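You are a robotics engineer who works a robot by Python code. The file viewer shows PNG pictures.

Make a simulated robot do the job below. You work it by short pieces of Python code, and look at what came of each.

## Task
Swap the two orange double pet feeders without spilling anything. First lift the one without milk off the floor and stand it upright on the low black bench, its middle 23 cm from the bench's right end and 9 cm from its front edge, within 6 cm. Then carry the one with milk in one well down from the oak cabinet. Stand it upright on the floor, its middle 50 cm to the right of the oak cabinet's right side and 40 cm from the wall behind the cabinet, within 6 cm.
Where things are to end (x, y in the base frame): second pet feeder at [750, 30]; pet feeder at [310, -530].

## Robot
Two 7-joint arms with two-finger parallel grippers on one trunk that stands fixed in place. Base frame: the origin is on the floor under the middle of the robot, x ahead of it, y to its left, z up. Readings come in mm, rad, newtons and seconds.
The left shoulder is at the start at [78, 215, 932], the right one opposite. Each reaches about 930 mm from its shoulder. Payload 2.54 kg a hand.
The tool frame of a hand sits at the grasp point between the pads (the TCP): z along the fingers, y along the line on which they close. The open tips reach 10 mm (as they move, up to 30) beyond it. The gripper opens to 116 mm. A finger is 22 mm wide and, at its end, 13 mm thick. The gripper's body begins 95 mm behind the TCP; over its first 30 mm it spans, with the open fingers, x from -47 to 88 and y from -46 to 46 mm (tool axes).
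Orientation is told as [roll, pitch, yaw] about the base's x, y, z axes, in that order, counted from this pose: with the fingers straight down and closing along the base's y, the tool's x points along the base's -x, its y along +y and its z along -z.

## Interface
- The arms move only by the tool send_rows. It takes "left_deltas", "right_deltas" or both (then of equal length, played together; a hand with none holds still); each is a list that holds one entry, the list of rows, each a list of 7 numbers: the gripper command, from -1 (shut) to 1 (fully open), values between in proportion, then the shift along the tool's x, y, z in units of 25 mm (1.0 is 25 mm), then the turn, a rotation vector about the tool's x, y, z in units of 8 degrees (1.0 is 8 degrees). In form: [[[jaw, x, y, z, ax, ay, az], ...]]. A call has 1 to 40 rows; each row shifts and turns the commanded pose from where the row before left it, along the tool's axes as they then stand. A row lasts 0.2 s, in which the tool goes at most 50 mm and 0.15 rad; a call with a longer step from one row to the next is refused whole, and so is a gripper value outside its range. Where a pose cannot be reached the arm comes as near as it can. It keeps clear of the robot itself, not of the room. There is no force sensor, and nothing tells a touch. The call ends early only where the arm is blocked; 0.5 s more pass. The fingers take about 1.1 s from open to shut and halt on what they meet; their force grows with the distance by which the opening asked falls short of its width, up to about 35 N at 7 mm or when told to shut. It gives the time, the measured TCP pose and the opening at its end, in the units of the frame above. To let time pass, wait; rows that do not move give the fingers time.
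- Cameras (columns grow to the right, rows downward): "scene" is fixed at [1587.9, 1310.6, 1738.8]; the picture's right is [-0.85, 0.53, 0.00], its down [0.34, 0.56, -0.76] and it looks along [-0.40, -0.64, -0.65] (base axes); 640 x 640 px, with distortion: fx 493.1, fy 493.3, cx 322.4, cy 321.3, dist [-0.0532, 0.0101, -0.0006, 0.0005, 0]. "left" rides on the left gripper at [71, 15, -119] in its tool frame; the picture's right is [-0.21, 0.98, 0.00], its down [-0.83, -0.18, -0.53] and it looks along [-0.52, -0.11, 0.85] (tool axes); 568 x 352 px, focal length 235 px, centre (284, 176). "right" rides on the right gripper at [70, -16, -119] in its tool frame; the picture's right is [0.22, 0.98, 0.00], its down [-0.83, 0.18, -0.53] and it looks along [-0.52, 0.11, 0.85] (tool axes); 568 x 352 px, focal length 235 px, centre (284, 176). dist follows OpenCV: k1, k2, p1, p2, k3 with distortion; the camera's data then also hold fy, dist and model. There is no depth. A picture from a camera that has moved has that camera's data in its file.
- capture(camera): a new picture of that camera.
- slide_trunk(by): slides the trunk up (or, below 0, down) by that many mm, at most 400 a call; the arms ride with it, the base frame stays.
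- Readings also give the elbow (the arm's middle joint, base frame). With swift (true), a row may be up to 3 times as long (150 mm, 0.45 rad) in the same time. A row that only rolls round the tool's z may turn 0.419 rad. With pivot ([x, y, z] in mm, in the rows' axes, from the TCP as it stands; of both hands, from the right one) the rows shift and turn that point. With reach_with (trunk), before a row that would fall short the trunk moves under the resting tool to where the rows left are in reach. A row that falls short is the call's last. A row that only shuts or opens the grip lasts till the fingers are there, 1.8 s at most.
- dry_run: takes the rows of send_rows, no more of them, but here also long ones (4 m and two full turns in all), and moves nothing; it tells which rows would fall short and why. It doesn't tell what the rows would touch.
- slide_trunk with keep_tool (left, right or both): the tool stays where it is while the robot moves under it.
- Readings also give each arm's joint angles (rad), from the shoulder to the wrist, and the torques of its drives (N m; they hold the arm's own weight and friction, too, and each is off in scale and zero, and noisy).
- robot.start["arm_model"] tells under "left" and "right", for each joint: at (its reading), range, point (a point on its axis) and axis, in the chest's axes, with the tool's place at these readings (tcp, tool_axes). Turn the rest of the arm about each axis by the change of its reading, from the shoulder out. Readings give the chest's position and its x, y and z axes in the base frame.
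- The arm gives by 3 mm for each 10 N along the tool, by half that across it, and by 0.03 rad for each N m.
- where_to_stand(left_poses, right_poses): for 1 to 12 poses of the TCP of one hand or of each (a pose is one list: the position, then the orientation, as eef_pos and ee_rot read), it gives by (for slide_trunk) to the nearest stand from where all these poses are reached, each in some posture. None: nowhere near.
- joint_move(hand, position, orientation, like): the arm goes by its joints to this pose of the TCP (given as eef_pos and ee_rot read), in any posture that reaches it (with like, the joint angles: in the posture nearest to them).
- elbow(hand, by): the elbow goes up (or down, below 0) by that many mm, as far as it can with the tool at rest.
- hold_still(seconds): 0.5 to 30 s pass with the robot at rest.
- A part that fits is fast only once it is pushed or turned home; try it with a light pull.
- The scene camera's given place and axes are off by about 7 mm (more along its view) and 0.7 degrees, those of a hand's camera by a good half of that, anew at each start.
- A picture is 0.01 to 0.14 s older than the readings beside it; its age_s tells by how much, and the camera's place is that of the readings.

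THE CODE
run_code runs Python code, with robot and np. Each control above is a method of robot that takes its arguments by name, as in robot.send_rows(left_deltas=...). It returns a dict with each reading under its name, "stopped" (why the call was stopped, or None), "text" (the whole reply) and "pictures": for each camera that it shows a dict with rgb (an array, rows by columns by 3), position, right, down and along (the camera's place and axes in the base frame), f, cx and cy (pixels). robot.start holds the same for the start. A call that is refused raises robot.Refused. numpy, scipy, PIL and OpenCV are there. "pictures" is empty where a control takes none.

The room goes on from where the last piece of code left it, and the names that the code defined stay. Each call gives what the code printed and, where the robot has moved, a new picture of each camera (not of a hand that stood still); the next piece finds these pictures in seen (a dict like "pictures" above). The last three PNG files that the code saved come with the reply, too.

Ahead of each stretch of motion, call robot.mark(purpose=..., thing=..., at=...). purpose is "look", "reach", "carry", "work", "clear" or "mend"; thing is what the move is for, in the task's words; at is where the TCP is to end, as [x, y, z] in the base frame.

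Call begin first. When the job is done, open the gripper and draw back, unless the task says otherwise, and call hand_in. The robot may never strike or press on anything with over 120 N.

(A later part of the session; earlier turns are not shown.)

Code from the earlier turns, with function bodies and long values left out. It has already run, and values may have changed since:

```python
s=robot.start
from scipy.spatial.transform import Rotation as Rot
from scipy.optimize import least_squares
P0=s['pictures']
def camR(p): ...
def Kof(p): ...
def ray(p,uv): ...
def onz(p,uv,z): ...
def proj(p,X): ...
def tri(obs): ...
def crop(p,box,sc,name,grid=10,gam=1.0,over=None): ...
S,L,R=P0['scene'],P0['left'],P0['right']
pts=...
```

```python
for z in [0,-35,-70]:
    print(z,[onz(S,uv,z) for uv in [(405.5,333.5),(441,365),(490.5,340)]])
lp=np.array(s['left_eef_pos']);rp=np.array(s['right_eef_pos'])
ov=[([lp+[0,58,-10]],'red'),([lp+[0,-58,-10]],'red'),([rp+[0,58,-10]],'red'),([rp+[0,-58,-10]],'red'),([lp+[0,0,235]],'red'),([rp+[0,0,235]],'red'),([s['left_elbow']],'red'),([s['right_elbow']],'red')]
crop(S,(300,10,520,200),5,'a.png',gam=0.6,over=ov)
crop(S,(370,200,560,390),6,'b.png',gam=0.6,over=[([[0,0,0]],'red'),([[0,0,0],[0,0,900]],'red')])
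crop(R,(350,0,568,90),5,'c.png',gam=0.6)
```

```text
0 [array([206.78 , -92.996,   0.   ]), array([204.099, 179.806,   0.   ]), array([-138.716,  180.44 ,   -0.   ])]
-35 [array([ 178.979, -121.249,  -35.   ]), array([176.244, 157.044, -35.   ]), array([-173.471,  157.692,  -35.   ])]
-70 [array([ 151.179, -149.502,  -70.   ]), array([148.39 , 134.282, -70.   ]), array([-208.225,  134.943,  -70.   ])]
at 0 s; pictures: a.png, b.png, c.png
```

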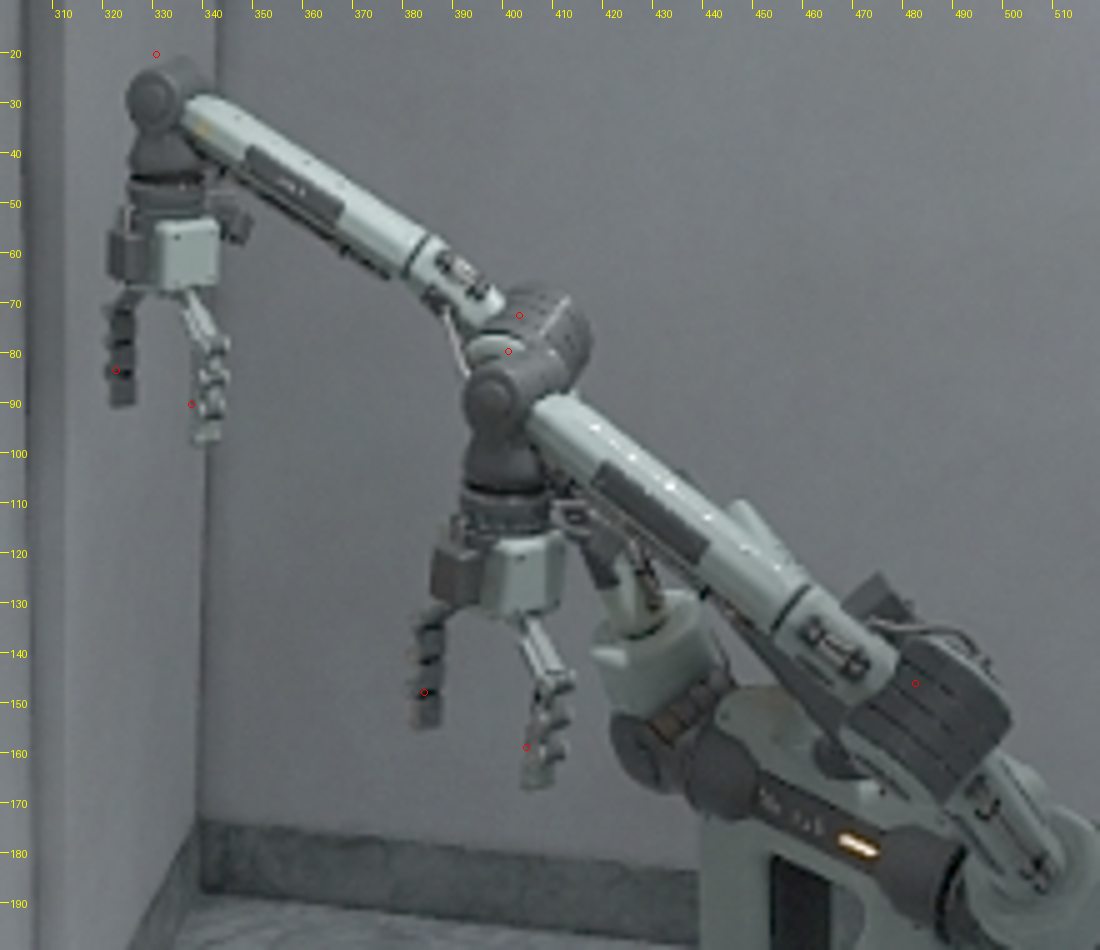

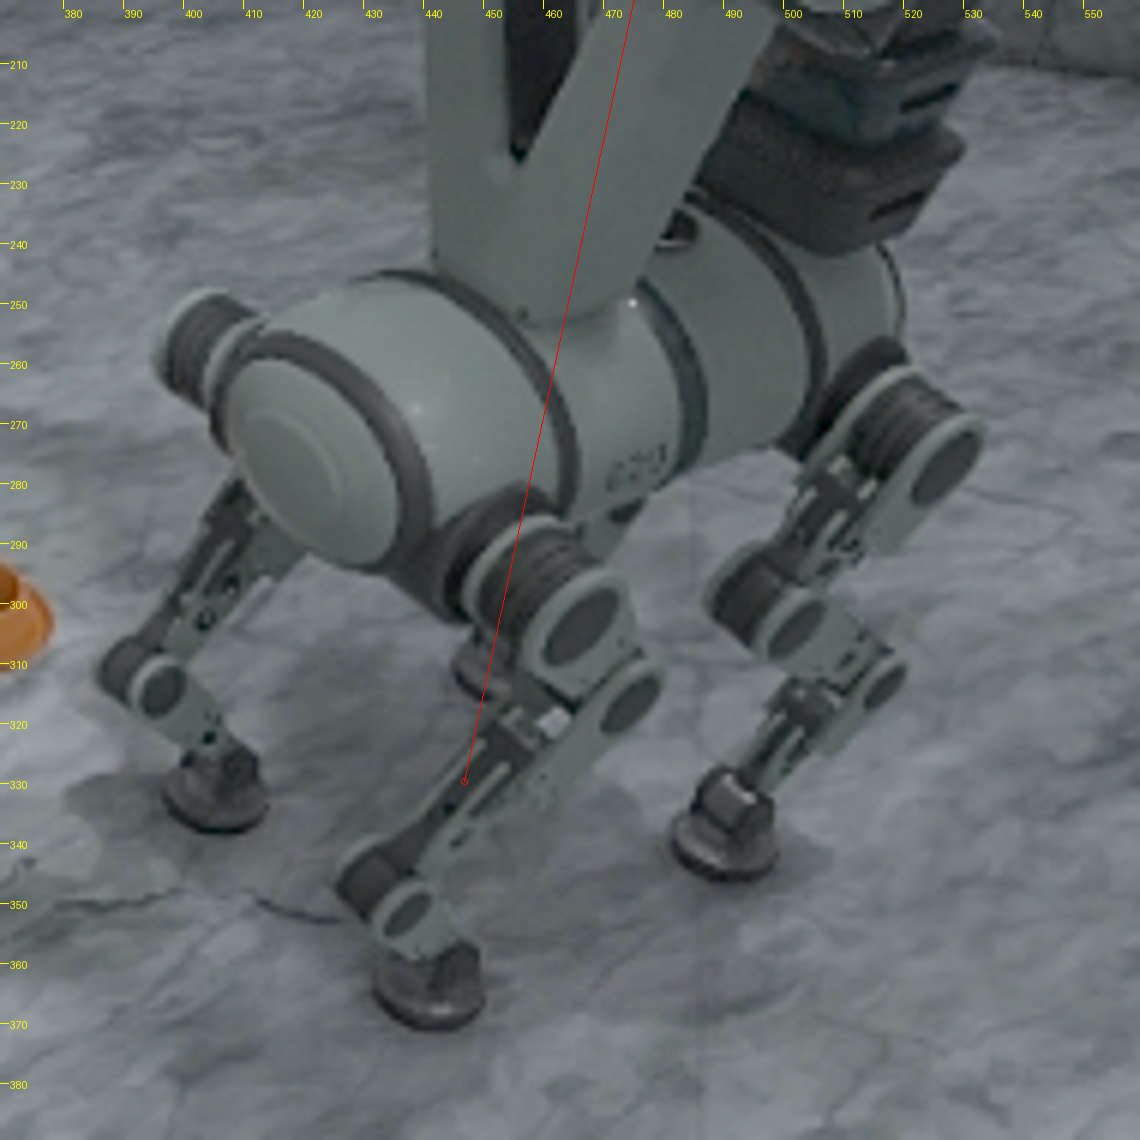

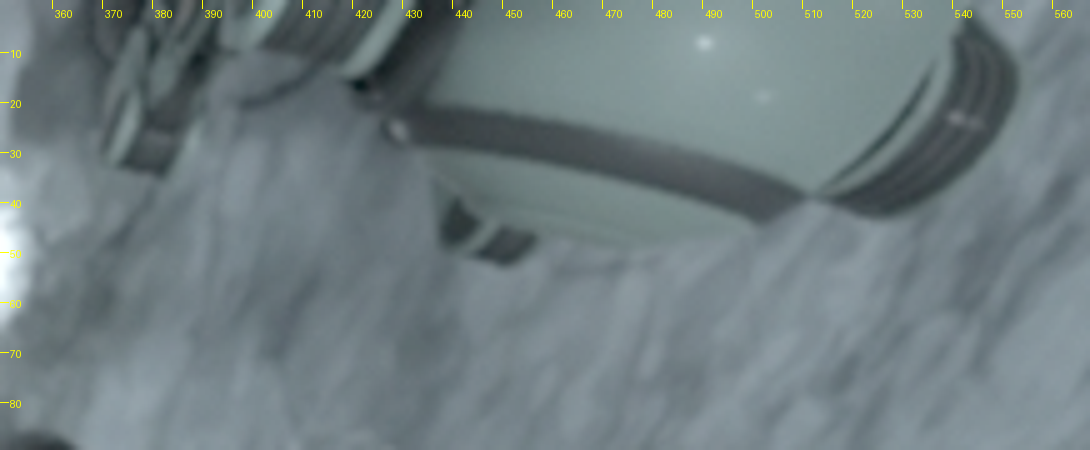

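```python
def adj(p,x):
    q=dict(p); Rm=camR(p); Rn=Rot.from_rotvec(x[:3]).as_matrix()@Rm
    q['right'],q['down'],q['along']=Rn; q['position']=np.array(p['position'])+Rm.T@x[3:6]; return q
cams={'S':S,'L':L,'R':R}
obs={
'bFRt':{'S':(362.3,308.8),'L':(265.5,72),'R':(386.5,106)},
'bFRb':{'S':(357,368.5),'L':(271,60),'R':(360,86)},
'bBRt':{'L':(233,129),'R':(332,136)},
'cFR':{'S':(320,208.5),'L':(211.5,209)},
'cBR':{'S':(230.5,198),'L':(158,293),'R':(268.5,264.5)},
'mw':{'S':(267.5,202.3),'L':(213.5,292),'R':(345.7,275.8)},
'ew':{'S':(291.8,212),'L':(256.8,274.2),'R':(391,271.3)},
'fe':{'S':(344.7,304),'L':(169.7,33),'R':(296.7,26)},
'bFLt':{'S':(285,579)},'bFLb':{'S':(288.5,624)},
'footR':{'S':(405.5,333.5)},'footL':{'S':(441,365)},
}
known=[(rp+[0,64.5,-10],(340.5,97.3)),(rp+[0,-64.5,-10],(324,90)),(lp+[0,64.5,-10],(407,166.3)),(lp+[0,-64.5,-10],(385,154.3))]
names=list(obs)
X0=[tri([(cams[c],uv) for c,uv in o.items()])[0] if len(o)>1 else onz(S,o['S'],0) for o in obs.values()]
def res(x):
    C={c:adj(cams[c],x[6*i:6*i+6]) for i,c in enumerate('SLR')}
    X=dict(zip(names,x[18:].reshape(-1,3))); r=[]
    for n,o in obs.items():
        for c,uv in o.items(): r+=list((proj(C[c],X[n])[0]-uv)/(0.6 if n in('mw','ew','fe') else 0.9))
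    for Pk,uv in known: r+=list((proj(C['S'],Pk)[0]-uv)/0.8)
    r+=list(x[0:3]/0.009)+list(x[3:6]/np.array([5,5,10]))
    for i in (6,12): r+=list(x[i:i+3]/0.005)+list(x[i+3:i+6]/3)
    r+=[X['bFRb'][2]/1,X['bFLb'][2]/1,(X['footR'][2]-3)/3,(X['footL'][2]-3)/3,(X['footR'][1]+X['footL'][1])/6,(X['footR'][0]-X['footL'][0])/6]
    r+=list((X['bFRt']-X['bFRb'])[:2]/1)+list((X['bFLt']-X['bFLb'])[:2]/1)
    r+=[(X['bFRt'][2]-X['bFLt'][2])/1,(X['bFRt'][2]-X['bBRt'][2])/1,(X['cFR'][2]-X['cBR'][2])/1,(X['mw'][2]-X['ew'][2])/.5,((X['mw'][2]-X['cFR'][2])-X['fe'][2])/2]
    return np.array(r)
sol=least_squares(res,np.r_[np.zeros(18),np.ravel(X0)],x_scale='jac')
x=sol.x; print(sol.cost); 
for i,c in enumerate('SLR'): print(c,np.degrees(x[6*i:6*i+3]),x[6*i+3:6*i+6])
XW=dict(zip(names,x[18:].reshape(-1,3)))
for n in names: print(n,XW[n])
print(sol.fun)
CAL={'scene':x[0:6].copy(),'left':x[6:12].copy(),'right':x[12:18].copy()}
Sa,La,Ra=[adj(P0[c],CAL[c]) for c in('scene','left','right')]
print(onz(Sa,(363.9,297.2),XW['fe'][2]))
```

```text
25.741662803773877
S [-0.813 -0.154  0.641] [-1.791 -0.983 18.376]
L [0.395 0.278 0.536] [ 0.52   2.974 -5.23 ]
R [ 0.225 -0.317 -0.375] [ 2.039 -0.191  3.512]
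bFRt [523.723 -74.558 357.849]
bFRb [524.097 -74.571  -0.444]
bBRt [ 688.81  -244.045  357.872]
cFR [ 678.315 -188.5    838.482]
cBR [ 934.771 -444.938  837.893]
mw [ 870.152 -244.286  891.211]
ew [ 827.796 -131.811  891.144]
fe [ 336.904 -465.366   51.936]
bFLt [1366.097  775.011  357.703]
bFLb [1366.141  774.612    0.115]
footR [ 165.344 -139.22     3.041]
footL [164.483 138.173   3.353]
[-1.08   0.504  0.308 -0.097 -0.211  0.347 -0.2   -2.638  0.693 -1.278  0.658  0.714  0.077 -0.358 -0.231  0.298 -0.931  0.557  0.033 -0.647  0.963  0.727 -0.665  2.092  0.501
 -0.47  -0.193 -0.061  0.357 -0.261 -0.334 -0.353  0.133 -0.369  0.083  0.24   0.011 -0.093  0.911 -0.141 -0.796  0.712  0.567  0.268 -0.588 -0.788  0.696  0.873  0.17   0.056
 -0.025  0.241 -0.101  0.144 -0.292 -0.222  0.598  0.678 -0.397  0.126 -1.577 -0.298  1.244 -0.358 -0.197  1.838  1.378  0.969  1.871  0.173  0.991 -1.743  0.787 -1.106 -1.31
  0.68  -0.064  1.171 -0.444  0.115  0.014  0.118 -0.175  0.144 -0.375  0.013 -0.044  0.399  0.145 -0.024  0.589  0.134  0.396]
[ 212.444 -463.045   51.936]
at 0 s; pictures: none, as the robot has not moved
```

```python
def circ(c,r,n=60):
    t=np.linspace(0,2*np.pi,n); return np.array(c)+r*np.stack([np.cos(t),np.sin(t),0*t],1)
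def ovf(c1,c2,zb,r=49,rb=40,hb=5,ro=76,ho=8):
    o=[]
    for c in (c1,c2):
        o+=[(circ(c,r),'cyan'),(circ([c[0],c[1],zb+hb],rb),'blue'),(circ([c[0],c[1],zb+ho],ro),'lime')]
    return o
o=ovf(XW['mw'],XW['ew'],838)
crop(Sa,(230,180,330,250),10,'a.png',over=o)
crop(La,(170,220,310,320),7,'b.png',over=o)
o=ovf(XW['fe'],XW['fe']+[-122,2,0],0)
crop(Ra,(255,0,355,70),10,'c.png',over=o)
R0=np.diag([-1.,1,-1])
def Rof(rpy): return Rot.from_euler('xyz',rpy).as_matrix()@R0
def rpyof(Rm): return Rot.from_matrix(Rm@R0).as_euler('xyz')
D=np.radians
for tilt in (25,30,35,40,45):
  for nm,pos,yaw in [('floor',[275,-464,55],-91),('bench',[750,28,413],-45),('bench55',[750,28,413],-35),('cab',[849,-188,893],20.6),('floor2',[310,-530,55],-45)]:
    a=robot.where_to_stand(right_poses=[pos+[0,D(-tilt),D(yaw)]])
    b=robot.where_to_stand(right_poses=[pos+[0,D(tilt),D(yaw+180)]])
    print(tilt,nm,a['text'][:80],'|',b['text'][:80])
```

```text
25 floor by: -100.0 | by: -100.0
25 bench by: None | by: None
25 bench55 by: None | by: None
25 cab by: None | by: None
25 floor2 by: -100.0 | by: -100.0
30 floor by: -100.0 | by: -100.0
30 bench by: None | by: None
30 bench55 by: None | by: None
30 cab by: None | by: None
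30 floor2 by: -100.0 | by: -100.0
35 floor by: -100.0 | by: -100.0
35 bench by: None | by: None
35 bench55 by: None | by: None
35 cab by: 100.0 | by: 100.0
35 floor2 by: -100.0 | by: -100.0
40 floor by: -100.0 | by: -100.0
40 bench by: None | by: None
40 bench55 by: None | by: None
40 cab by: 100.0 | by: 100.0
40 floor2 by: -100.0 | by: -100.0
45 floor by: -100.0 | by: -100.0
45 bench by: None | by: None
45 bench55 by: None | by: None
45 cab by: 100.0 | by: 100.0
45 floor2 by: -100.0 | by: -100.0
at 0 s; pictures: scene, a.png, b.png, c.png
```

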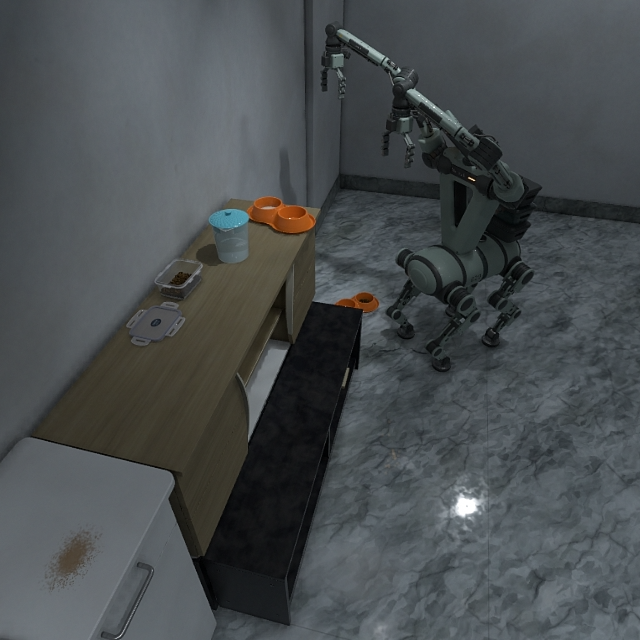

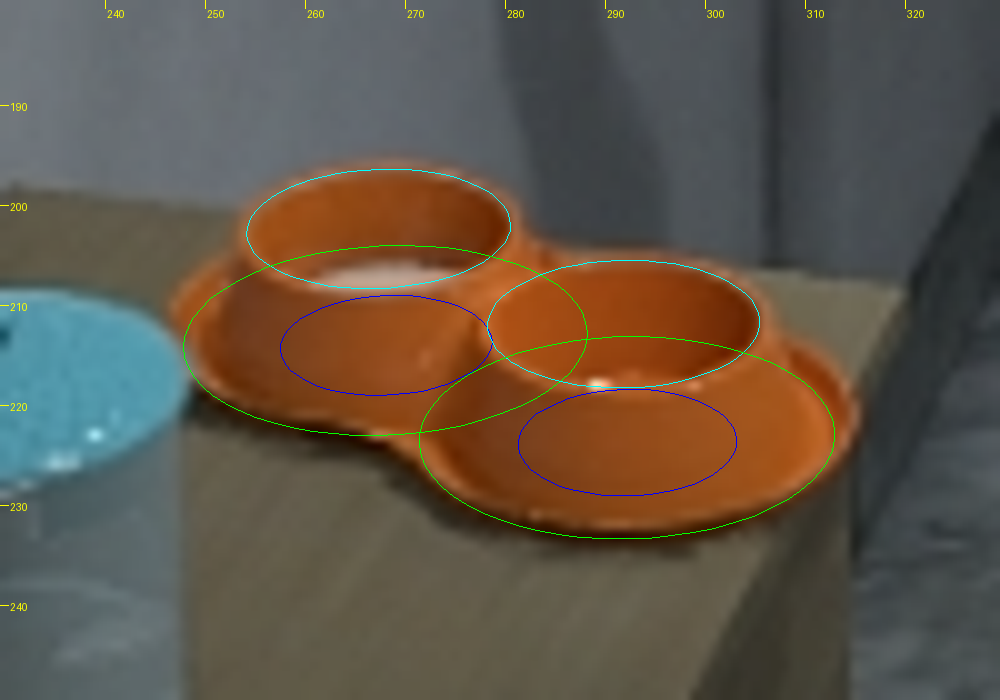

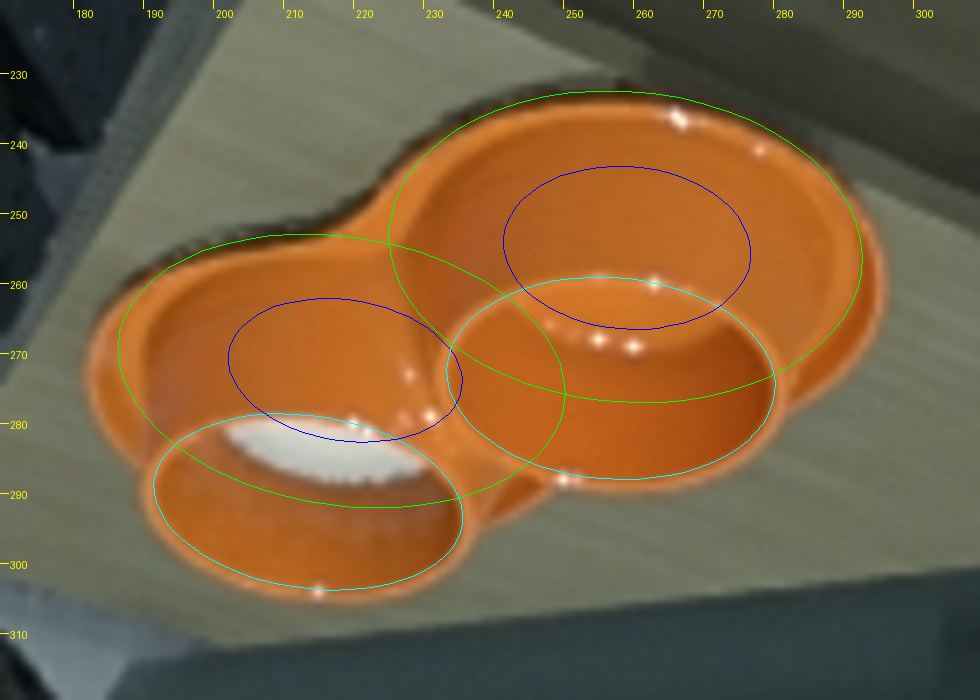

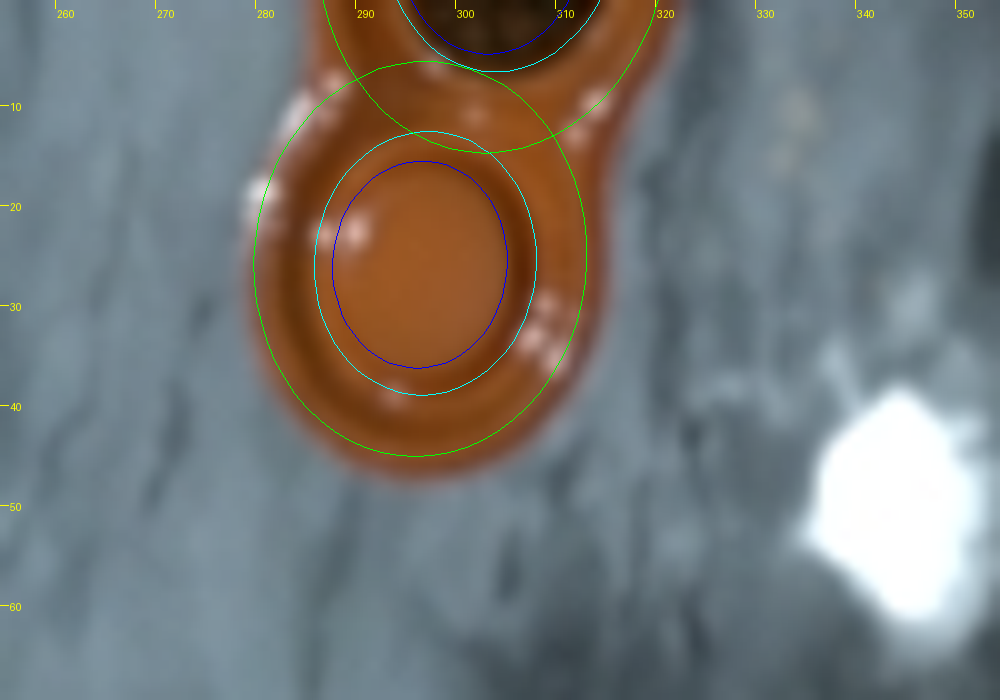

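```python
AM=s['arm_model']
def fk(hand,q,chest):
    m=AM[hand]; Rm=np.eye(3); t=np.zeros(3); pts=[]
    for i in range(7):
        a=np.array(m['axis'][i]); a=a/np.linalg.norm(a); p=np.array(m['point'][i])
        pts.append(Rm@p+t+chest)
        Ri=Rot.from_rotvec(a*(q[i]-m['at'][i])).as_matrix()
        t=t+Rm@(p-Ri@p); Rm=Rm@Ri
    return Rm@np.array(m['tcp'])+t+chest, Rm@np.array(m['tool_axes']).T, np.array(pts)
def ik(hand,pos,Rm,chest,q0,w=1e-3):
    rg=np.array(AM[hand]['range'])
    def f(q):
        p,Rr,_=fk(hand,q,chest)
        return np.r_[p-pos,300*Rot.from_matrix(Rr@Rm.T).as_rotvec(),w*(q-q0)]
    r=least_squares(f,np.clip(q0,rg[:,0]+1e-3,rg[:,1]-1e-3),bounds=(rg[:,0],rg[:,1]),max_nfev=100)
    return r.x,np.linalg.norm(r.fun[:6])
chL=np.array([47.4,-.5,763]); 
ub=np.array([.704,.710,0]); db=np.array([.710,-.704,0])
q0=np.array([1.3,-0.2,1.2,0.5,0,1,1.])
for off in (0,20):
 for yaw in (-45,-35,-25):
  for tilt in (25,35,45):
    pos=np.array([750,30,413.])-off*ub
    Rm=Rof([0,D(-tilt),D(yaw)])
    q,e=ik('right',pos,Rm,chL,q0)
    wr=pos-235*Rm[:,2]
    print(off,yaw,tilt,'d',round(np.linalg.norm(wr-chL-[30,-215,0])),'err',round(e,1),q, robot.where_to_stand(right_poses=[list(pos)+[0,D(-tilt),D(yaw)]])['text'])
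```

```text
0 -45 25 d 694 err 2.2 [ 1.346 -0.401 -1.566  0.143  1.007 -1.297  1.444] by: None
0 -45 35 d 689 err 73.4 [ 1.349 -0.401  2.566  0.035  0.02   1.143 -1.819] by: None
0 -45 45 d 688 err 5.5 [ 1.065 -0.401 -0.786  0.452  2.862  1.442 -1.586] by: None
0 -35 25 d 678 err 0.0 [ 1.105 -0.345 -0.535  0.504 -0.072 -1.44   1.187] by: None
0 -35 35 d 667 err 0.0 [ 1.039 -0.295 -0.77   0.644 -0.072 -1.452  1.319] by: None
0 -35 45 d 662 err 0.0 [ 0.939 -0.327 -0.721  0.703  2.778  1.427 -1.783] by: None
0 -25 25 d 664 err 22.1 [ 1.347 -0.401 -1.577  0.099  1.083 -1.181  1.069] by: None
0 -25 35 d 648 err 0.0 [ 0.971 -0.209 -0.791  0.83  -0.025 -1.436  1.16 ] by: None
0 -25 45 d 637 err 0.0 [ 0.83  -0.264 -0.67   0.912  2.76   1.374 -1.991] by: None
20 -45 25 d 675 err 0.0 [ 1.174 -0.245 -0.972  0.547  0.354 -1.514  1.473] by: None
20 -45 35 d 670 err 71.0 [ 1.346 -0.401  2.566  0.035  0.007  1.172 -1.81 ] by: None
20 -45 45 d 669 err 0.0 [ 0.982 -0.352 -0.749  0.619  2.798  1.521 -1.628] by: None
20 -35 25 d 660 err 0.0 [ 0.95  -0.401 -0.222  0.723 -0.421 -1.508  1.04 ] by: None
20 -35 35 d 648 err 71.0 [ 1.341 -0.401  2.566  0.035  0.023  1.103 -1.969] by: None
20 -35 45 d 643 err 0.0 [ 0.822 -0.322 -0.593  0.868  2.629  1.463 -1.88 ] by: None
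20 -25 25 d 645 err 0.0 [ 0.912 -0.298 -0.411  0.846 -0.196 -1.52   0.922] by: None
20 -25 35 d 629 err 0.0 [ 0.764 -0.397 -0.275  0.971 -0.551 -1.412  0.87 ] by: -100.0
20 -25 45 d 619 err 0.0 [ 0.793 -0.19  -0.733  1.041  2.817  1.435 -1.984] by: -100.0
at 0 s; pictures: scene
```

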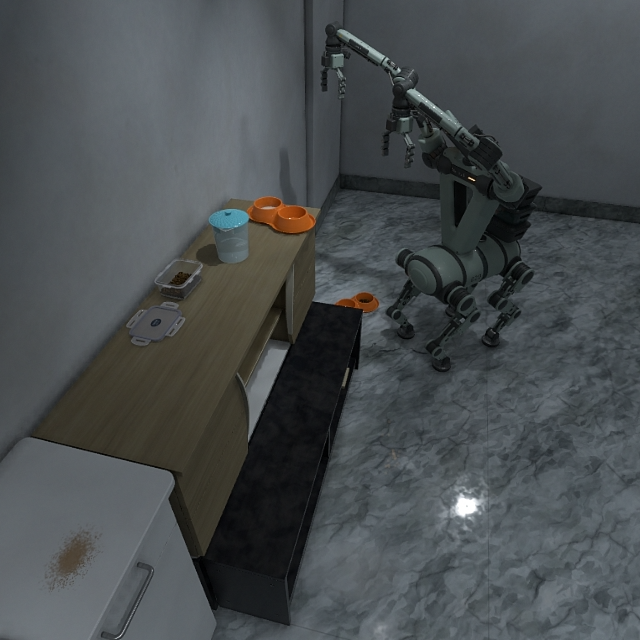

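```python
rg=np.array(AM['right']['range'])
def ikq3(pos,Rm,chest,q3,q0):
    idx=[0,1,3,4,5,6]
    def f(z):
        q=np.insert(z,2,q3); p,Rr,_=fk('right',q,chest)
        return np.r_[p-pos,300*Rot.from_matrix(Rr@Rm.T).as_rotvec()]
    r=least_squares(f,np.array(q0)[idx],max_nfev=60)
    q=np.insert(r.x,2,q3); q=(q+np.pi)%(2*np.pi)-np.pi
    return q,np.linalg.norm(r.fun)
def flipw(q):
    q=q.copy(); q[4]+=np.pi; q[5]*=-1; q[6]+=np.pi; return (q+np.pi)%(2*np.pi)-np.pi
chH=np.array([47.4,-.5,1051.]); chM=np.array([47.4,-.5,932.])
for nm,pos,yaw,ch,q1 in [('pre',[275,-400,250],-91,chL,.3),('floor',[275,-464,50],-91,chL,.3),('mid',[450,-250,480],-60,chL,.5),('bench',[750,25,410],-35,chL,1.),('cab',[849,-188,890],20.6,chH,1.4),('cabM',[849,-188,890],20.6,chM,1.4),('floor2',[310,-530,50],-45,chL,.3),('floor2',[310,-530,50],0,chL,.3)]:
    print(nm,yaw)
    for q3 in (-2.2,-1.6,-1.0,-0.5,0,0.6):
        q,e=ikq3(np.array(pos,float),Rof([0,D(-35),D(yaw)]),ch,q3,[q1,0.2,q3,.9,0,-1,0])
        if q[5]>0:q=flipw(q)
        print('  ',round(e,1),q,flipw(q)[4:],'elbow',fk('right',q,ch)[2][3].round())
```

```text
pre -91
   0.0 [ 1.089  1.074 -2.2    2.09   0.595 -1.498  3.054] [-2.546  1.498 -0.087] elbow [ 232. -516.  669.]
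   0.0 [ 0.583  1.153 -1.6    2.09   0.465 -1.62   2.847] [-2.677  1.62  -0.295] elbow [ 165. -527.  629.]
   0.0 [ 0.074  1.09  -1.     2.09   0.315 -1.709  2.63 ] [-2.826  1.709 -0.512] elbow [ 101. -518.  587.]
   0.0 [-0.298  0.863 -0.5    2.09   0.088 -1.773  2.318] [-3.054  1.773 -0.824] elbow [  25. -475.  533.]
   0.0 [-0.478  0.253  0.     2.09  -0.384 -1.674  1.672] [ 2.758  1.674 -1.47 ] elbow [ -61. -303.  453.]
   0.0 [-0.232 -0.561  0.6    2.09  -0.785 -1.17   0.944] [ 2.357  1.17  -2.198] elbow [ 24. -39. 465.]
floor -91
   0.0 [ 0.739  0.767 -2.2    1.323  0.558 -1.019  3.075] [-2.584  1.019 -0.067] elbow [ 246. -447.  560.]
   0.0 [ 0.385  0.851 -1.6    1.323  0.35  -1.136  2.804] [-2.791  1.136 -0.337] elbow [ 169. -466.  535.]
   0.0 [ 0.026  0.783 -1.     1.323  0.128 -1.198  2.528] [-3.014  1.198 -0.613] elbow [  95. -450.  503.]
   0.0 [-0.206  0.588 -0.5    1.323 -0.111 -1.2    2.236] [ 3.03   1.2   -0.906] elbow [  34. -402.  469.]
   0.0 [-0.299  0.254  0.     1.323 -0.412 -1.107  1.861] [ 2.73   1.107 -1.281] elbow [  -3. -303.  433.]
   0.0 [-0.168 -0.173  0.6    1.323 -0.744 -0.852  1.398] [ 2.398  0.852 -1.744] elbow [  36. -166.  418.]
mid -60
   0.0 [ 1.857  0.716 -2.2    2.266  1.133 -1.624  2.627] [-2.009  1.624 -0.515] elbow [ 344. -433.  829.]
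   0.0 [ 1.309  0.852 -1.6    2.266  0.895 -1.981  2.401] [-2.246  1.981 -0.741] elbow [ 314. -466.  699.]
   0.0 [ 0.76   0.743 -1.     2.266  0.527 -2.249  2.042] [-2.615  2.249 -1.1  ] elbow [ 271. -440.  575.]
   0.0 [ 0.339  0.347 -0.5    2.266 -0.211 -2.34   1.315] [ 2.931  2.34  -1.827] elbow [ 204. -326.  455.]
   0.0 [ 0.107 -0.591  0.     2.266 -1.097 -1.692  0.452] [ 2.045  1.692 -2.69 ] elbow [128. -20. 476.]
   0.0 [ 0.417 -1.223  0.6    2.266 -1.354 -1.056  0.223] [ 1.787  1.056 -2.918] elbow [145. 110. 651.]
bench -35
   0.0 [ 1.509 -0.241 -2.2    0.662  1.375 -1.158  1.71 ] [-1.767  1.158 -1.432] elbow [ 412. -116.  731.]
   0.0 [ 1.303 -0.172 -1.6    0.662  0.769 -1.351  1.6  ] [-2.373  1.351 -1.542] elbow [ 407. -136.  672.]
   0.0 [ 1.094 -0.229 -1.     0.662  0.163 -1.45   1.401] [-2.979  1.45  -1.74 ] elbow [ 382. -120.  618.]
   0.0 [ 0.967 -0.36  -0.5    0.662 -0.349 -1.432  1.216] [ 2.793  1.432 -1.925] elbow [354. -83. 593.]
   0.0 [ 0.919 -0.528  0.     0.662 -0.839 -1.332  1.065] [ 2.303  1.332 -2.076] elbow [330. -39. 596.]
   0.0 [ 0.987 -0.707  0.6    0.662 -1.369 -1.16   0.974] [ 1.773  1.16  -2.167] elbow [315.   3. 626.]
cab 20.6
   0.0 [ 1.858  0.372 -2.2    0.838  2.152 -0.778 -0.045] [-0.99   0.778  3.097] elbow [ 399. -328. 1134.]
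   0.0 [ 1.632  0.443 -1.6    0.838  1.59  -0.995  0.042] [-1.552  0.995 -3.1  ] elbow [ 402. -348. 1070.]
   0.0 [ 1.401  0.385 -1.     0.838  1.11  -1.214 -0.013] [-2.031  1.214  3.128] elbow [ 405. -331. 1006.]
   0.0 [ 1.26   0.24  -0.5    0.838  0.692 -1.374 -0.144] [-2.449  1.374  2.997] elbow [ 409. -289.  963.]
   0.0 [ 1.207  0.034  0.     0.838  0.232 -1.472 -0.342] [-2.91   1.472  2.799] elbow [ 411. -227.  945.]
   0.0 [ 1.282 -0.209  0.6    0.838 -0.33  -1.459 -0.605] [2.811 1.459 2.536] elbow [ 413. -154.  969.]
cabM 20.6
   0.0 [ 1.997  0.308 -2.2    0.687  2.267 -0.992 -0.122] [-0.874  0.992  3.019] elbow [ 391. -306. 1061.]
   0.0 [ 1.81   0.368 -1.6    0.687  1.69  -1.169 -0.036] [-1.451  1.169  3.105] elbow [ 402. -323. 1010.]
   0.0 [ 1.62   0.319 -1.     0.687  1.165 -1.358 -0.065] [-1.976  1.358  3.077] elbow [ 414. -309.  959.]
   0.0 [ 1.504  0.199 -0.5    0.687  0.711 -1.494 -0.165] [-2.431  1.494  2.976] elbow [ 423. -275.  927.]
   0.0 [ 1.461  0.032  0.     0.687  0.224 -1.574 -0.323] [-2.918  1.574  2.818] elbow [ 427. -227.  914.]
   0.0 [ 1.522 -0.165  0.6    0.687 -0.369 -1.558 -0.535] [2.772 1.558 2.607] elbow [ 425. -169.  932.]
floor2 -45
   0.0 [ 0.636  0.936 -2.2    1.259 -0.228 -0.759  2.898] [ 2.914  0.759 -0.244] elbow [ 199. -488.  578.]
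   0.0 [ 0.276  1.006 -1.6    1.259 -0.287 -0.702  2.579] [ 2.855  0.702 -0.563] elbow [ 133. -500.  566.]
   0.0 [-0.088  0.949 -1.     1.259 -0.317 -0.637  2.245] [ 2.825  0.637 -0.897] elbow [  69. -490.  545.]
   0.0 [-0.325  0.783 -0.5    1.259 -0.306 -0.565  1.853] [ 2.836  0.565 -1.289] elbow [  13. -456.  516.]
   0.0 [-0.42   0.482  0.     1.259 -0.194 -0.482  1.225] [ 2.947  0.482 -1.916] elbow [ -31. -378.  472.]
   0.0 [-0.286  0.062  0.6    1.26   0.113 -0.461  0.194] [-3.029  0.461 -2.947] elbow [  -5. -248.  424.]
floor2 0
   0.0 [ 0.533  0.997 -2.2    1.057 -1.289 -0.617 -3.089] [1.853 0.617 0.053] elbow [ 171. -501.  582.]
   0.0 [ 0.202  1.056 -1.6    1.057 -1.555 -0.434  3.14 ] [ 1.587  0.434 -0.002] elbow [ 115. -510.  577.]
   0.0 [-0.132  1.008 -1.     1.057 -1.958 -0.254 -3.044] [1.184 0.254 0.098] elbow [  62. -503.  562.]
   0.0 [-0.347  0.872 -0.5    1.058 -3.101 -0.134 -2.211] [0.041 0.134 0.931] elbow [  15. -477.  538.]
   0.0 [-0.431  0.63   0.     1.057  1.799 -0.31  -1.249] [-1.342  0.31   1.893] elbow [ -23. -422.  498.]
   0.0 [-0.312  0.282  0.6    1.057  1.201 -0.683 -1.304] [-1.94   0.683  1.838] elbow [  -9. -324.  441.]
at 0 s; pictures: none, as the robot has not moved
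```

```python
robot.mark(purpose="reach",thing="second pet feeder (the one without milk)",at=[275,-464,52])
r=robot.slide_trunk(by=-169)
print(r['text'])
```

```text
t: 2.6
left_eef_pos: [481.0, 2.5, 900.7]
left_ee_rot: [0.0, 0.001, -0.001]
left_finger_gap: 115.9
left_joint angles: [2.248, 0.227, -1.457, 1.218, -0.993, 2.011, -1.979]
left_joint torques: [21.85, 1.25, 8.04, -2.73, 0.05, 0.02, 0.11]
left_elbow: [345.5, 273.3, 983.5]
right_eef_pos: [420.8, -517.9, 995.7]
right_ee_rot: [-0.004, 0.0, 0.0]
right_finger_gap: 115.8
right_joint angles: [2.679, 0.129, 1.983, 0.785, 0.412, 2.011, 2.196]
right_joint torques: [11.79, -7.77, -1.83, -6.58, -0.02, -0.13, -0.06]
right_elbow: [236.7, -277.9, 1068.5]
trunk travel left (down, up): [0.0, 289.0]
chest position: [46.6, -1.2, 764.2]
chest axes: [[1.0, 0.0, 0.0], [0.0, 1.0, 0.0001], [0.0, -0.0001, 1.0]]
at 3 s; pictures: scene, right, left
```

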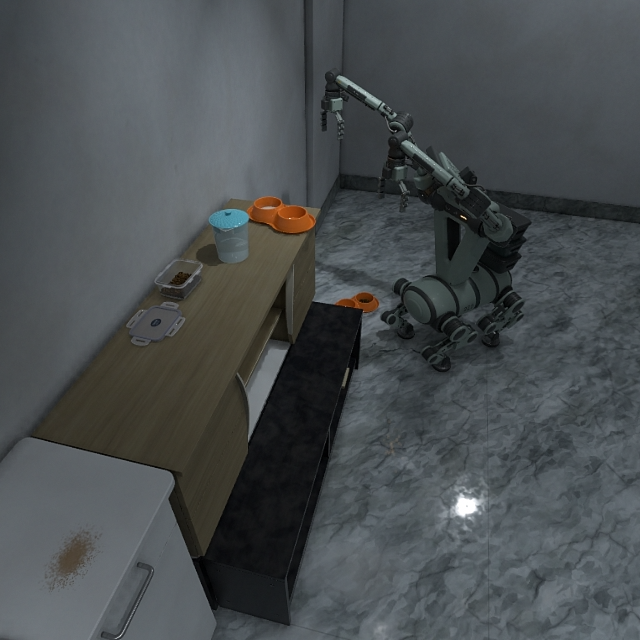

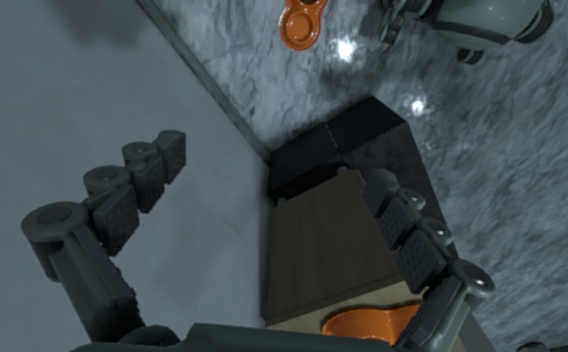

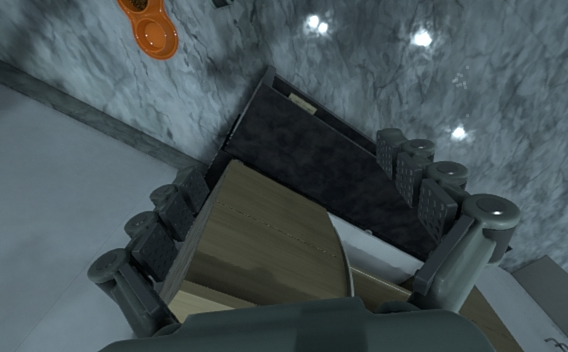

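```python
P1=dict(seen); last=r
def cur(hand='right',rr=None):
    rr=rr or last
    return np.array(rr[hand+'_eef_pos'],float),Rof(rr[hand+'_ee_rot'])
def rows_from(p,Rm,poses,jaws):
    rows=[]
    if np.isscalar(jaws): jaws=[jaws]*len(poses)
    for (p2,R2),j in zip(poses,jaws):
        d=Rm.T@(np.array(p2)-p)/25; w=Rot.from_matrix(Rm.T@R2).as_rotvec()/D(8)
        rows.append([float(j)]+[float(a) for a in d]+[float(a) for a in w]); p=np.array(p2,float); Rm=R2
    return rows
def T(pos,pitch,yaw,roll=0): return np.array(pos,float),Rof([D(roll),D(pitch),D(yaw)])
def jaw(g): return 2*g/116-1
p,Rm=cur()
way=[T([330,-480,600],-15,-45),T([275,-420,230],-20,-91),T([275,-464,50],-35,-91),T([275,-464,200],-35,-91),T([400,-330,480],-35,-65),T([600,-110,480],-35,-45),T([750,25,450],-35,-35),T([750,25,410],-35,-35)]
d=robot.dry_run(right_deltas=[rows_from(p,Rm,way,0.2)])
for k,v in d.items(): print(k,v)
```

```text
stopped None
text right hand would fall short: row 1, 2, 3, 4, 5, 6, 7, 8 (row 1: the arm would meet the robot's body; short by 262.0 mm and 0.524 rad; another posture of the arm reaches the last pose; with reach_with the robot looks for a place from which the rows are in reach)
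right hand would fall short row 1, 2, 3, 4, 5, 6, 7, 8 (row 1: the arm would meet the robot's body; short by 262.0 mm and 0.524 rad; another posture of the arm reaches the last pose; with reach_with the robot looks for a place from which the rows are in reach)
pictures {}
at 3 s; pictures: scene
```

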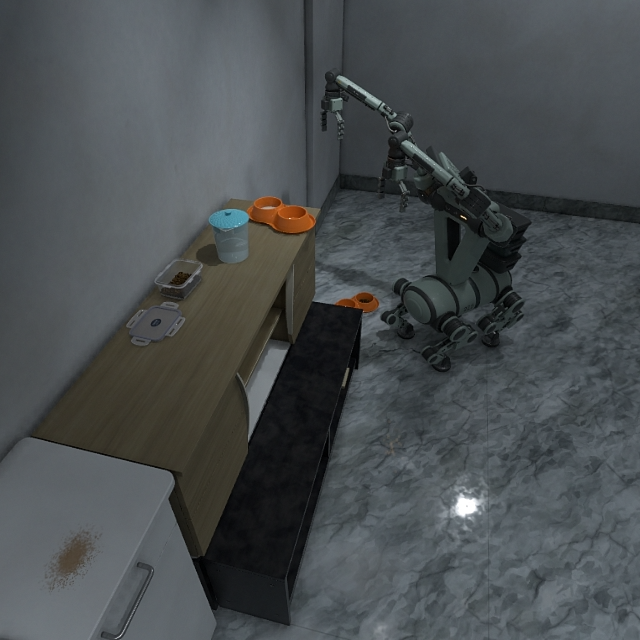

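```python
O=np.array([523.7,-74.6,0])
def sd(P): P=np.array(P,float); return np.stack([(P-O)@ub,(P-O)@db,P[...,2]],-1)
qs=np.array(last['right_joint angles']); chL=np.array(last['chest position'])
def sweep(qa,qb,ch):
    pa=fk('right',qa,ch)[0]; pb=fk('right',qb,ch)[0]; u=(pb-pa)/np.linalg.norm(pb-pa); out=[]
    for t in np.linspace(0,1,21):
        p,Rr,pts=fk('right',qa+t*(qb-qa),ch); a=np.clip((p-pa)@u,0,np.linalg.norm(pb-pa))
        out.append(np.r_[p,np.linalg.norm(p-pa-a*u),sd(p)[:2]])
    return np.array(out)
for pose in [T([275,-430,200],-15,-91),T([275,-400,200],-30,-91)]:
  for q3 in (-1.6,-1.0,-0.5,0,0.5):
    q,e=ikq3(*pose,chL,q3,[.3,.5,q3,1.8,0,-1.4,2.5])
    if q[5]>0:q=flipw(q)
    for nm,qq in (('A',q),('A flip',flipw(q)),('B',q-[0,0,0,0,0,0,np.pi]),('Bflip',flipw(q-[0,0,0,0,0,0,np.pi]))):
        o=sweep(qs,qq,chL); print(q3,nm,round(e),qq,'dev',o[:,3].max().round(),'dmax',o[:,5].max().round(),'smax',o[:,4].max().round())
```

```text
-1.6 A 0 [ 0.56   1.327 -1.6    1.949  0.621 -1.017  2.655] dev 447.0 dmax 339.0 smax -6.0
-1.6 A flip 0 [ 0.56   1.327 -1.6    1.949 -2.52   1.017 -0.487] dev 365.0 dmax 277.0 smax -47.0
-1.6 B 0 [ 0.56   1.327 -1.6    1.949  0.621 -1.017 -0.487] dev 447.0 dmax 339.0 smax -6.0
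-1.6 Bflip 0 [ 0.56   1.327 -1.6    1.949 -2.52   1.017  2.655] dev 365.0 dmax 277.0 smax -47.0
-1.0 A 0 [ 0.041  1.288 -1.     1.949  0.595 -1.099  2.521] dev 422.0 dmax 409.0 smax -87.0
-1.0 A flip 0 [ 0.041  1.288 -1.     1.949 -2.547  1.099 -0.621] dev 319.0 dmax 301.0 smax -109.0
-1.0 B 0 [ 0.041  1.288 -1.     1.949  0.595 -1.099 -0.621] dev 422.0 dmax 409.0 smax -87.0
-1.0 Bflip 0 [ 0.041  1.288 -1.     1.949 -2.547  1.099  2.521] dev 319.0 dmax 301.0 smax -109.0
-0.5 A 0 [-0.343  1.143 -0.5    1.949  0.539 -1.207  2.336] dev 408.0 dmax 465.0 smax -177.0
-0.5 A flip 0 [-0.343  1.143 -0.5    1.949 -2.602  1.207 -0.806] dev 281.0 dmax 321.0 smax -166.0
-0.5 B 0 [-0.343  1.143 -0.5    1.949  0.539 -1.207 -0.806] dev 408.0 dmax 465.0 smax -177.0
-0.5 Bflip 0 [-0.343  1.143 -0.5    1.949 -2.602  1.207  2.336] dev 281.0 dmax 321.0 smax -166.0
0 A 0 [-0.534  0.681  0.     1.949  0.334 -1.417  1.878] dev 367.0 dmax 508.0 smax -288.0
0 A flip 0 [-0.534  0.681  0.     1.949 -2.808  1.417 -1.264] dev 261.0 dmax 321.0 smax -195.0
0 B 0 [-0.534  0.681  0.     1.949  0.334 -1.417 -1.264] dev 367.0 dmax 508.0 smax -288.0
0 Bflip 0 [-0.534  0.681  0.     1.949 -2.808  1.417  1.878] dev 261.0 dmax 320.0 smax -195.0
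0.5 A 0 [-1.73   1.998  0.5    1.949  0.632 -0.822  2.991] dev 565.0 dmax 442.0 smax -209.0
0.5 A flip 0 [-1.73   1.998  0.5    1.949 -2.509  0.822 -0.151] dev 365.0 dmax 403.0 smax -329.0
0.5 B 0 [-1.73   1.998  0.5    1.949  0.632 -0.822 -0.151] dev 565.0 dmax 442.0 smax -209.0
0.5 Bflip 0 [-1.73   1.998  0.5    1.949 -2.509  0.822  2.991] dev 365.0 dmax 403.0 smax -329.0
-1.6 A 0 [ 0.531  1.118 -1.6    1.959  0.452 -1.436  2.832] dev 452.0 dmax 335.0 smax 36.0
-1.6 A flip 0 [ 0.531  1.118 -1.6    1.959 -2.689  1.436 -0.309] dev 363.0 dmax 239.0 smax -34.0
-1.6 B 0 [ 0.531  1.118 -1.6    1.959  0.452 -1.436 -0.309] dev 452.0 dmax 335.0 smax 36.0
-1.6 Bflip 0 [ 0.531  1.118 -1.6    1.959 -2.689  1.436  2.832] dev 363.0 dmax 239.0 smax -33.0
-1.0 A 0 [ 0.043  1.054 -1.     1.959  0.317 -1.527  2.608] dev 398.0 dmax 430.0 smax -69.0
-1.0 A flip 0 [ 0.043  1.054 -1.     1.959 -2.825  1.527 -0.533] dev 317.0 dmax 265.0 smax -94.0
-1.0 B 0 [ 0.043  1.054 -1.     1.959  0.317 -1.527 -0.533] dev 398.0 dmax 430.0 smax -69.0
-1.0 Bflip 0 [ 0.043  1.054 -1.     1.959 -2.825  1.527  2.608] dev 317.0 dmax 265.0 smax -94.0
-0.5 A 0 [-0.308  0.83  -0.5    1.959  0.118 -1.594  2.305] dev 361.0 dmax 492.0 smax -171.0
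-0.5 A flip 0 [-0.308  0.83  -0.5    1.959 -3.023  1.594 -0.837] dev 292.0 dmax 292.0 smax -136.0
-0.5 B 0 [-0.308  0.83  -0.5    1.959  0.118 -1.594 -0.837] dev 361.0 dmax 492.0 smax -171.0
-0.5 Bflip 0 [-0.308  0.83  -0.5    1.959 -3.023  1.594  2.305] dev 292.0 dmax 292.0 smax -136.0
0 A 0 [-0.471  0.28   0.     1.959 -0.269 -1.549  1.725] dev 344.0 dmax 518.0 smax -271.0
0 A flip 0 [-0.471  0.28   0.     1.959  2.872  1.549 -1.417] dev 239.0 dmax 336.0 smax -380.0
0 B 0 [-0.471  0.28   0.     1.959 -0.269 -1.549 -1.417] dev 344.0 dmax 518.0 smax -271.0
0 Bflip 0 [-0.471  0.28   0.     1.959  2.872  1.549  1.725] dev 239.0 dmax 336.0 smax -380.0
0.5 A 0 [-0.308 -0.37   0.5    1.959 -0.62  -1.243  1.096] dev 330.0 dmax 491.0 smax -292.0
0.5 A flip 0 [-0.308 -0.37   0.5    1.959  2.522  1.243 -2.046] dev 172.0 dmax 310.0 smax -338.0
0.5 B 0 [-0.308 -0.37   0.5    1.959 -0.62  -1.243 -2.046] dev 330.0 dmax 491.0 smax -292.0
0.5 Bflip 0 [-0.308 -0.37   0.5    1.959  2.522  1.243  1.096] dev 172.0 dmax 310.0 smax -338.0
at 3 s; pictures: none, as the robot has not moved
```

```python
from scipy.optimize import minimize
def fkv(Q,chest,hand='right'):
    m=AM[hand]; n=len(Q); Rm=np.tile(np.eye(3),(n,1,1)); t=np.zeros((n,3)); pts=[]
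    for i in range(7):
        a=np.array(m['axis'][i]); a=a/np.linalg.norm(a); p=np.array(m['point'][i])
        pts.append(Rm@p+t+chest)
        Ri=Rot.from_rotvec(np.outer(Q[:,i]-m['at'][i],a)).as_matrix()
        t=t+np.einsum('nij,nj->ni',Rm,p-Ri@p); Rm=Rm@Ri
    return Rm@np.array(m['tcp'])+t+chest, Rm@np.array(m['tool_axes']).T, np.stack(pts,1)
HP=np.array([[0,75,20],[0,-75,20],[95,50,-110],[95,-50,-110],[-50,50,-100],[-50,-50,-100],[0,0,-280.]])
tt=np.linspace(0,1,17)[:,None]
pre=T([275,-420,200],-20,-91)
qpre,_=ikq3(*pre,chL,-1.0,[0,1.2,-1,1.9,.5,-1.2,2.5]); print(qpre)
def evalv(qv):
    p,Rr,pts=fkv(qs+tt*(qv-qs),chL)
    u=p[-1]-p[0]; Lk=np.linalg.norm(u); u=u/Lk; a=np.clip((p-p[0])@u,0,Lk)
    dev=np.linalg.norm(p-p[0]-a[:,None]*u,axis=1).max()
    H=p[:,None]+np.einsum('nij,kj->nki',Rr,HP); Z=sd(H)
    ln=np.linalg.norm(np.diff(p,axis=0),axis=1).sum()+np.linalg.norm(p[-1]-pre[0])
    rot=sum(Rot.from_matrix(Rr[i].T@Rr[i+1]).magnitude() for i in range(16))+Rot.from_matrix(Rr[-1].T@pre[1]).magnitude()
    return dict(dev=dev,d=Z[...,1].max(),s=Z[...,0].max(),ln=ln,rot=rot,p=p[-1],R=Rr[-1],sink=min(p[0,2],p[-1,2])-p[:,2].min(),ely=pts[:,3,1].max(),el=pts[-1,3])
def cost(qv):
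    e=evalv(qv); h=lambda v:max(v,0)**2
    return e['ln']+120*e['rot']+.2*(h(e['dev']-165)+h(e['d']-450)+h(e['s']+70)+h(e['sink']-20)+h(e['ely']+250))+20*np.sum((qv-qpre)**2)
best=[]
bd=[(-1,2.8),(0.1,1.4),(-1.6,-0.5),(0.5,2.3),(-1.3,1.3),(-1.8,-0.5),(-2.8,2.8)]
rs=np.random.RandomState(0)
for k in range(6):
    q0=np.array([rs.uniform(*b) for b in bd])
    o=minimize(cost,q0,bounds=bd,method='L-BFGS-B',options=dict(maxiter=80))
    e=evalv(o.x); print(round(o.fun),o.x,{k:np.round(v,1) for k,v in e.items() if k!='R'},np.degrees(rpyof(e['R'])))
    best.append((o.fun,o.x))
```

```text
[ 0.044  1.217 -1.     1.966  0.497 -1.246  2.569]
4091 [-0.542  0.118 -0.5    2.3   -1.3   -0.782  2.358] {'dev': np.float64(238.3), 'd': np.float64(403.6), 's': np.float64(-32.9), 'ln': np.float64(1880.7), 'rot': np.float64(6.3), 'p': array([ 438.3, -152.7,  466.9]), 'sink': np.float64(0.0), 'ely': np.float64(-247.8), 'el': array([ -88.1, -247.8,  456.3])} [  80.694  -18.96  -101.084]
3036 [ 1.956  1.228 -0.5    1.191 -0.997 -1.57   1.715] {'dev': np.float64(166.7), 'd': np.float64(357.9), 's': np.float64(-317.3), 'ln': np.float64(2024.3), 'rot': np.float64(7.1), 'p': array([ 105.6, -806.5, 1144.5]), 'sink': np.float64(24.7), 'ely': np.float64(-279.4), 'el': array([ 187.4, -542.6,  828.2])} [ 88.793  -8.001 139.207]
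11813 [ 2.461  0.1   -0.5    2.3   -1.3   -1.066  2.8  ] {'dev': np.float64(373.8), 'd': np.float64(316.7), 's': np.float64(-317.3), 'ln': np.float64(2310.3), 'rot': np.float64(4.6), 'p': array([-209.4, -205.1, 1131.2]), 'sink': np.float64(8.7), 'ely': np.float64(-241.5), 'el': array([ 282.6, -241.5, 1046.8])} [-112.771    0.49   -59.167]
4093 [-0.559  0.116 -0.5    2.3   -1.3   -0.721  2.423] {'dev': np.float64(236.6), 'd': np.float64(396.1), 's': np.float64(-30.2), 'ln': np.float64(1887.3), 'rot': np.float64(6.3), 'p': array([ 436.9, -140.3,  466.9]), 'sink': np.float64(0.0), 'ely': np.float64(-247.1), 'el': array([ -93.4, -247.1,  459.1])} [ 81.452 -14.981 -98.807]
5155 [-0.334  0.1   -0.5    2.3   -1.3   -1.411 -2.292] {'dev': np.float64(252.1), 'd': np.float64(442.9), 's': np.float64(-57.8), 'ln': np.float64(1821.9), 'rot': np.float64(10.0), 'p': array([ 421.5, -257.6,  478.6]), 'sink': np.float64(0.0), 'ely': np.float64(-241.5), 'el': array([ -21.4, -241.5,  428.5])} [  45.087   68.862 -179.225]
4288 [-0.545  0.197 -0.5    2.261 -1.3   -0.768  2.516] {'dev': np.float64(246.1), 'd': np.float64(408.0), 's': np.float64(-38.0), 'ln': np.float64(1909.0), 'rot': np.float64(6.3), 'p': array([ 434.7, -153.4,  442.9]), 'sink': np.float64(0.0), 'ely': np.float64(-275.4), 'el': array([ -87.4, -275.4,  460. ])} [ 80.203 -15.168 -98.966]
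at 3 s; pictures: none, as the robot has not moved
```

```python
import time
p,Rm=cur()
tail=[T([275,-420,200],-25,-91),T([275,-464,50],-35,-91),T([275,-464,200],-35,-91),T([430,-380,400],-35,-70),T([600,-200,470],-35,-50),T([750,25,450],-35,-35),T([750,25,410],-35,-35)]
cands={
'a':[T([450,-600,700],-15,-20),T([400,-600,400],-25,-55)],
'b':[T([450,-650,800],-45,-45),T([380,-680,400],-50,-70)],
'c':[T([450,-700,900],-75,-50),T([350,-720,450],-70,-75)],
'd':[T([430,-560,600],0,0),T([380,-560,300],-10,-30)],
'e':[T([300,-750,700],-30,-45),T([250,-750,300],-45,-80)],
'f':[T([520,-520,700],-40,-20),T([480,-520,350],-45,-50)],
}
for k,w in cands.items():
    t0=time.time(); d=robot.dry_run(right_deltas=[rows_from(p,Rm,w+tail,0.2)]); print(k,round(time.time()-t0,1),d['text'])
```

```text
a 0.6 right hand would fall short: row 2, 3, 4, 5, 6, 7, 8, 9 (row 2: joint 3, 7 at its end (1 is at the shoulder); short by 10.0 mm and 0.017 rad; another posture of the arm reaches the last pose; with reach_with the robot looks for a place from which the rows are in reach)
b 0.8 right hand would fall short: row 6, 7, 8, 9 (row 6: joint 1, 3 at its end (1 is at the shoulder); short by 200.0 mm and 0.279 rad; another posture of the arm reaches the last pose; with reach_with the robot looks for a place from which the rows are in reach)
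c 2.9 right hand would fall short: row 1, 2, 3, 4, 5, 6, 7, 8, 9 (row 1: the arm would meet the robot's body; short by 107.0 mm and 0.785 rad; another posture of the arm reaches the last pose; with reach_with the robot looks for a place from which the rows are in reach)
d 0.7 right hand would fall short: row 4, 5, 6, 7, 8, 9 (row 4: the arm would meet the robot's body; short by 45.0 mm and 0.052 rad; another posture of the arm reaches the last pose; with reach_with the robot looks for a place from which the rows are in reach)
e 1.0 right hand would fall short: row 4, 5, 6, 7, 8, 9 (row 4: the arm would meet the robot's body; short by 45.0 mm and 0.035 rad; another posture of the arm reaches the last pose; with reach_with the robot looks for a place from which the rows are in reach)
f 0.7 right hand would fall short: row 2, 3, 4, 5, 6, 7, 8, 9 (row 2: joint 2, 5 at its end (1 is at the shoulder); short by 12.0 mm and 0.017 rad; another posture of the arm reaches the last pose; with reach_with the robot looks for a place from which the rows are in reach)
at 3 s; pictures: scene
```

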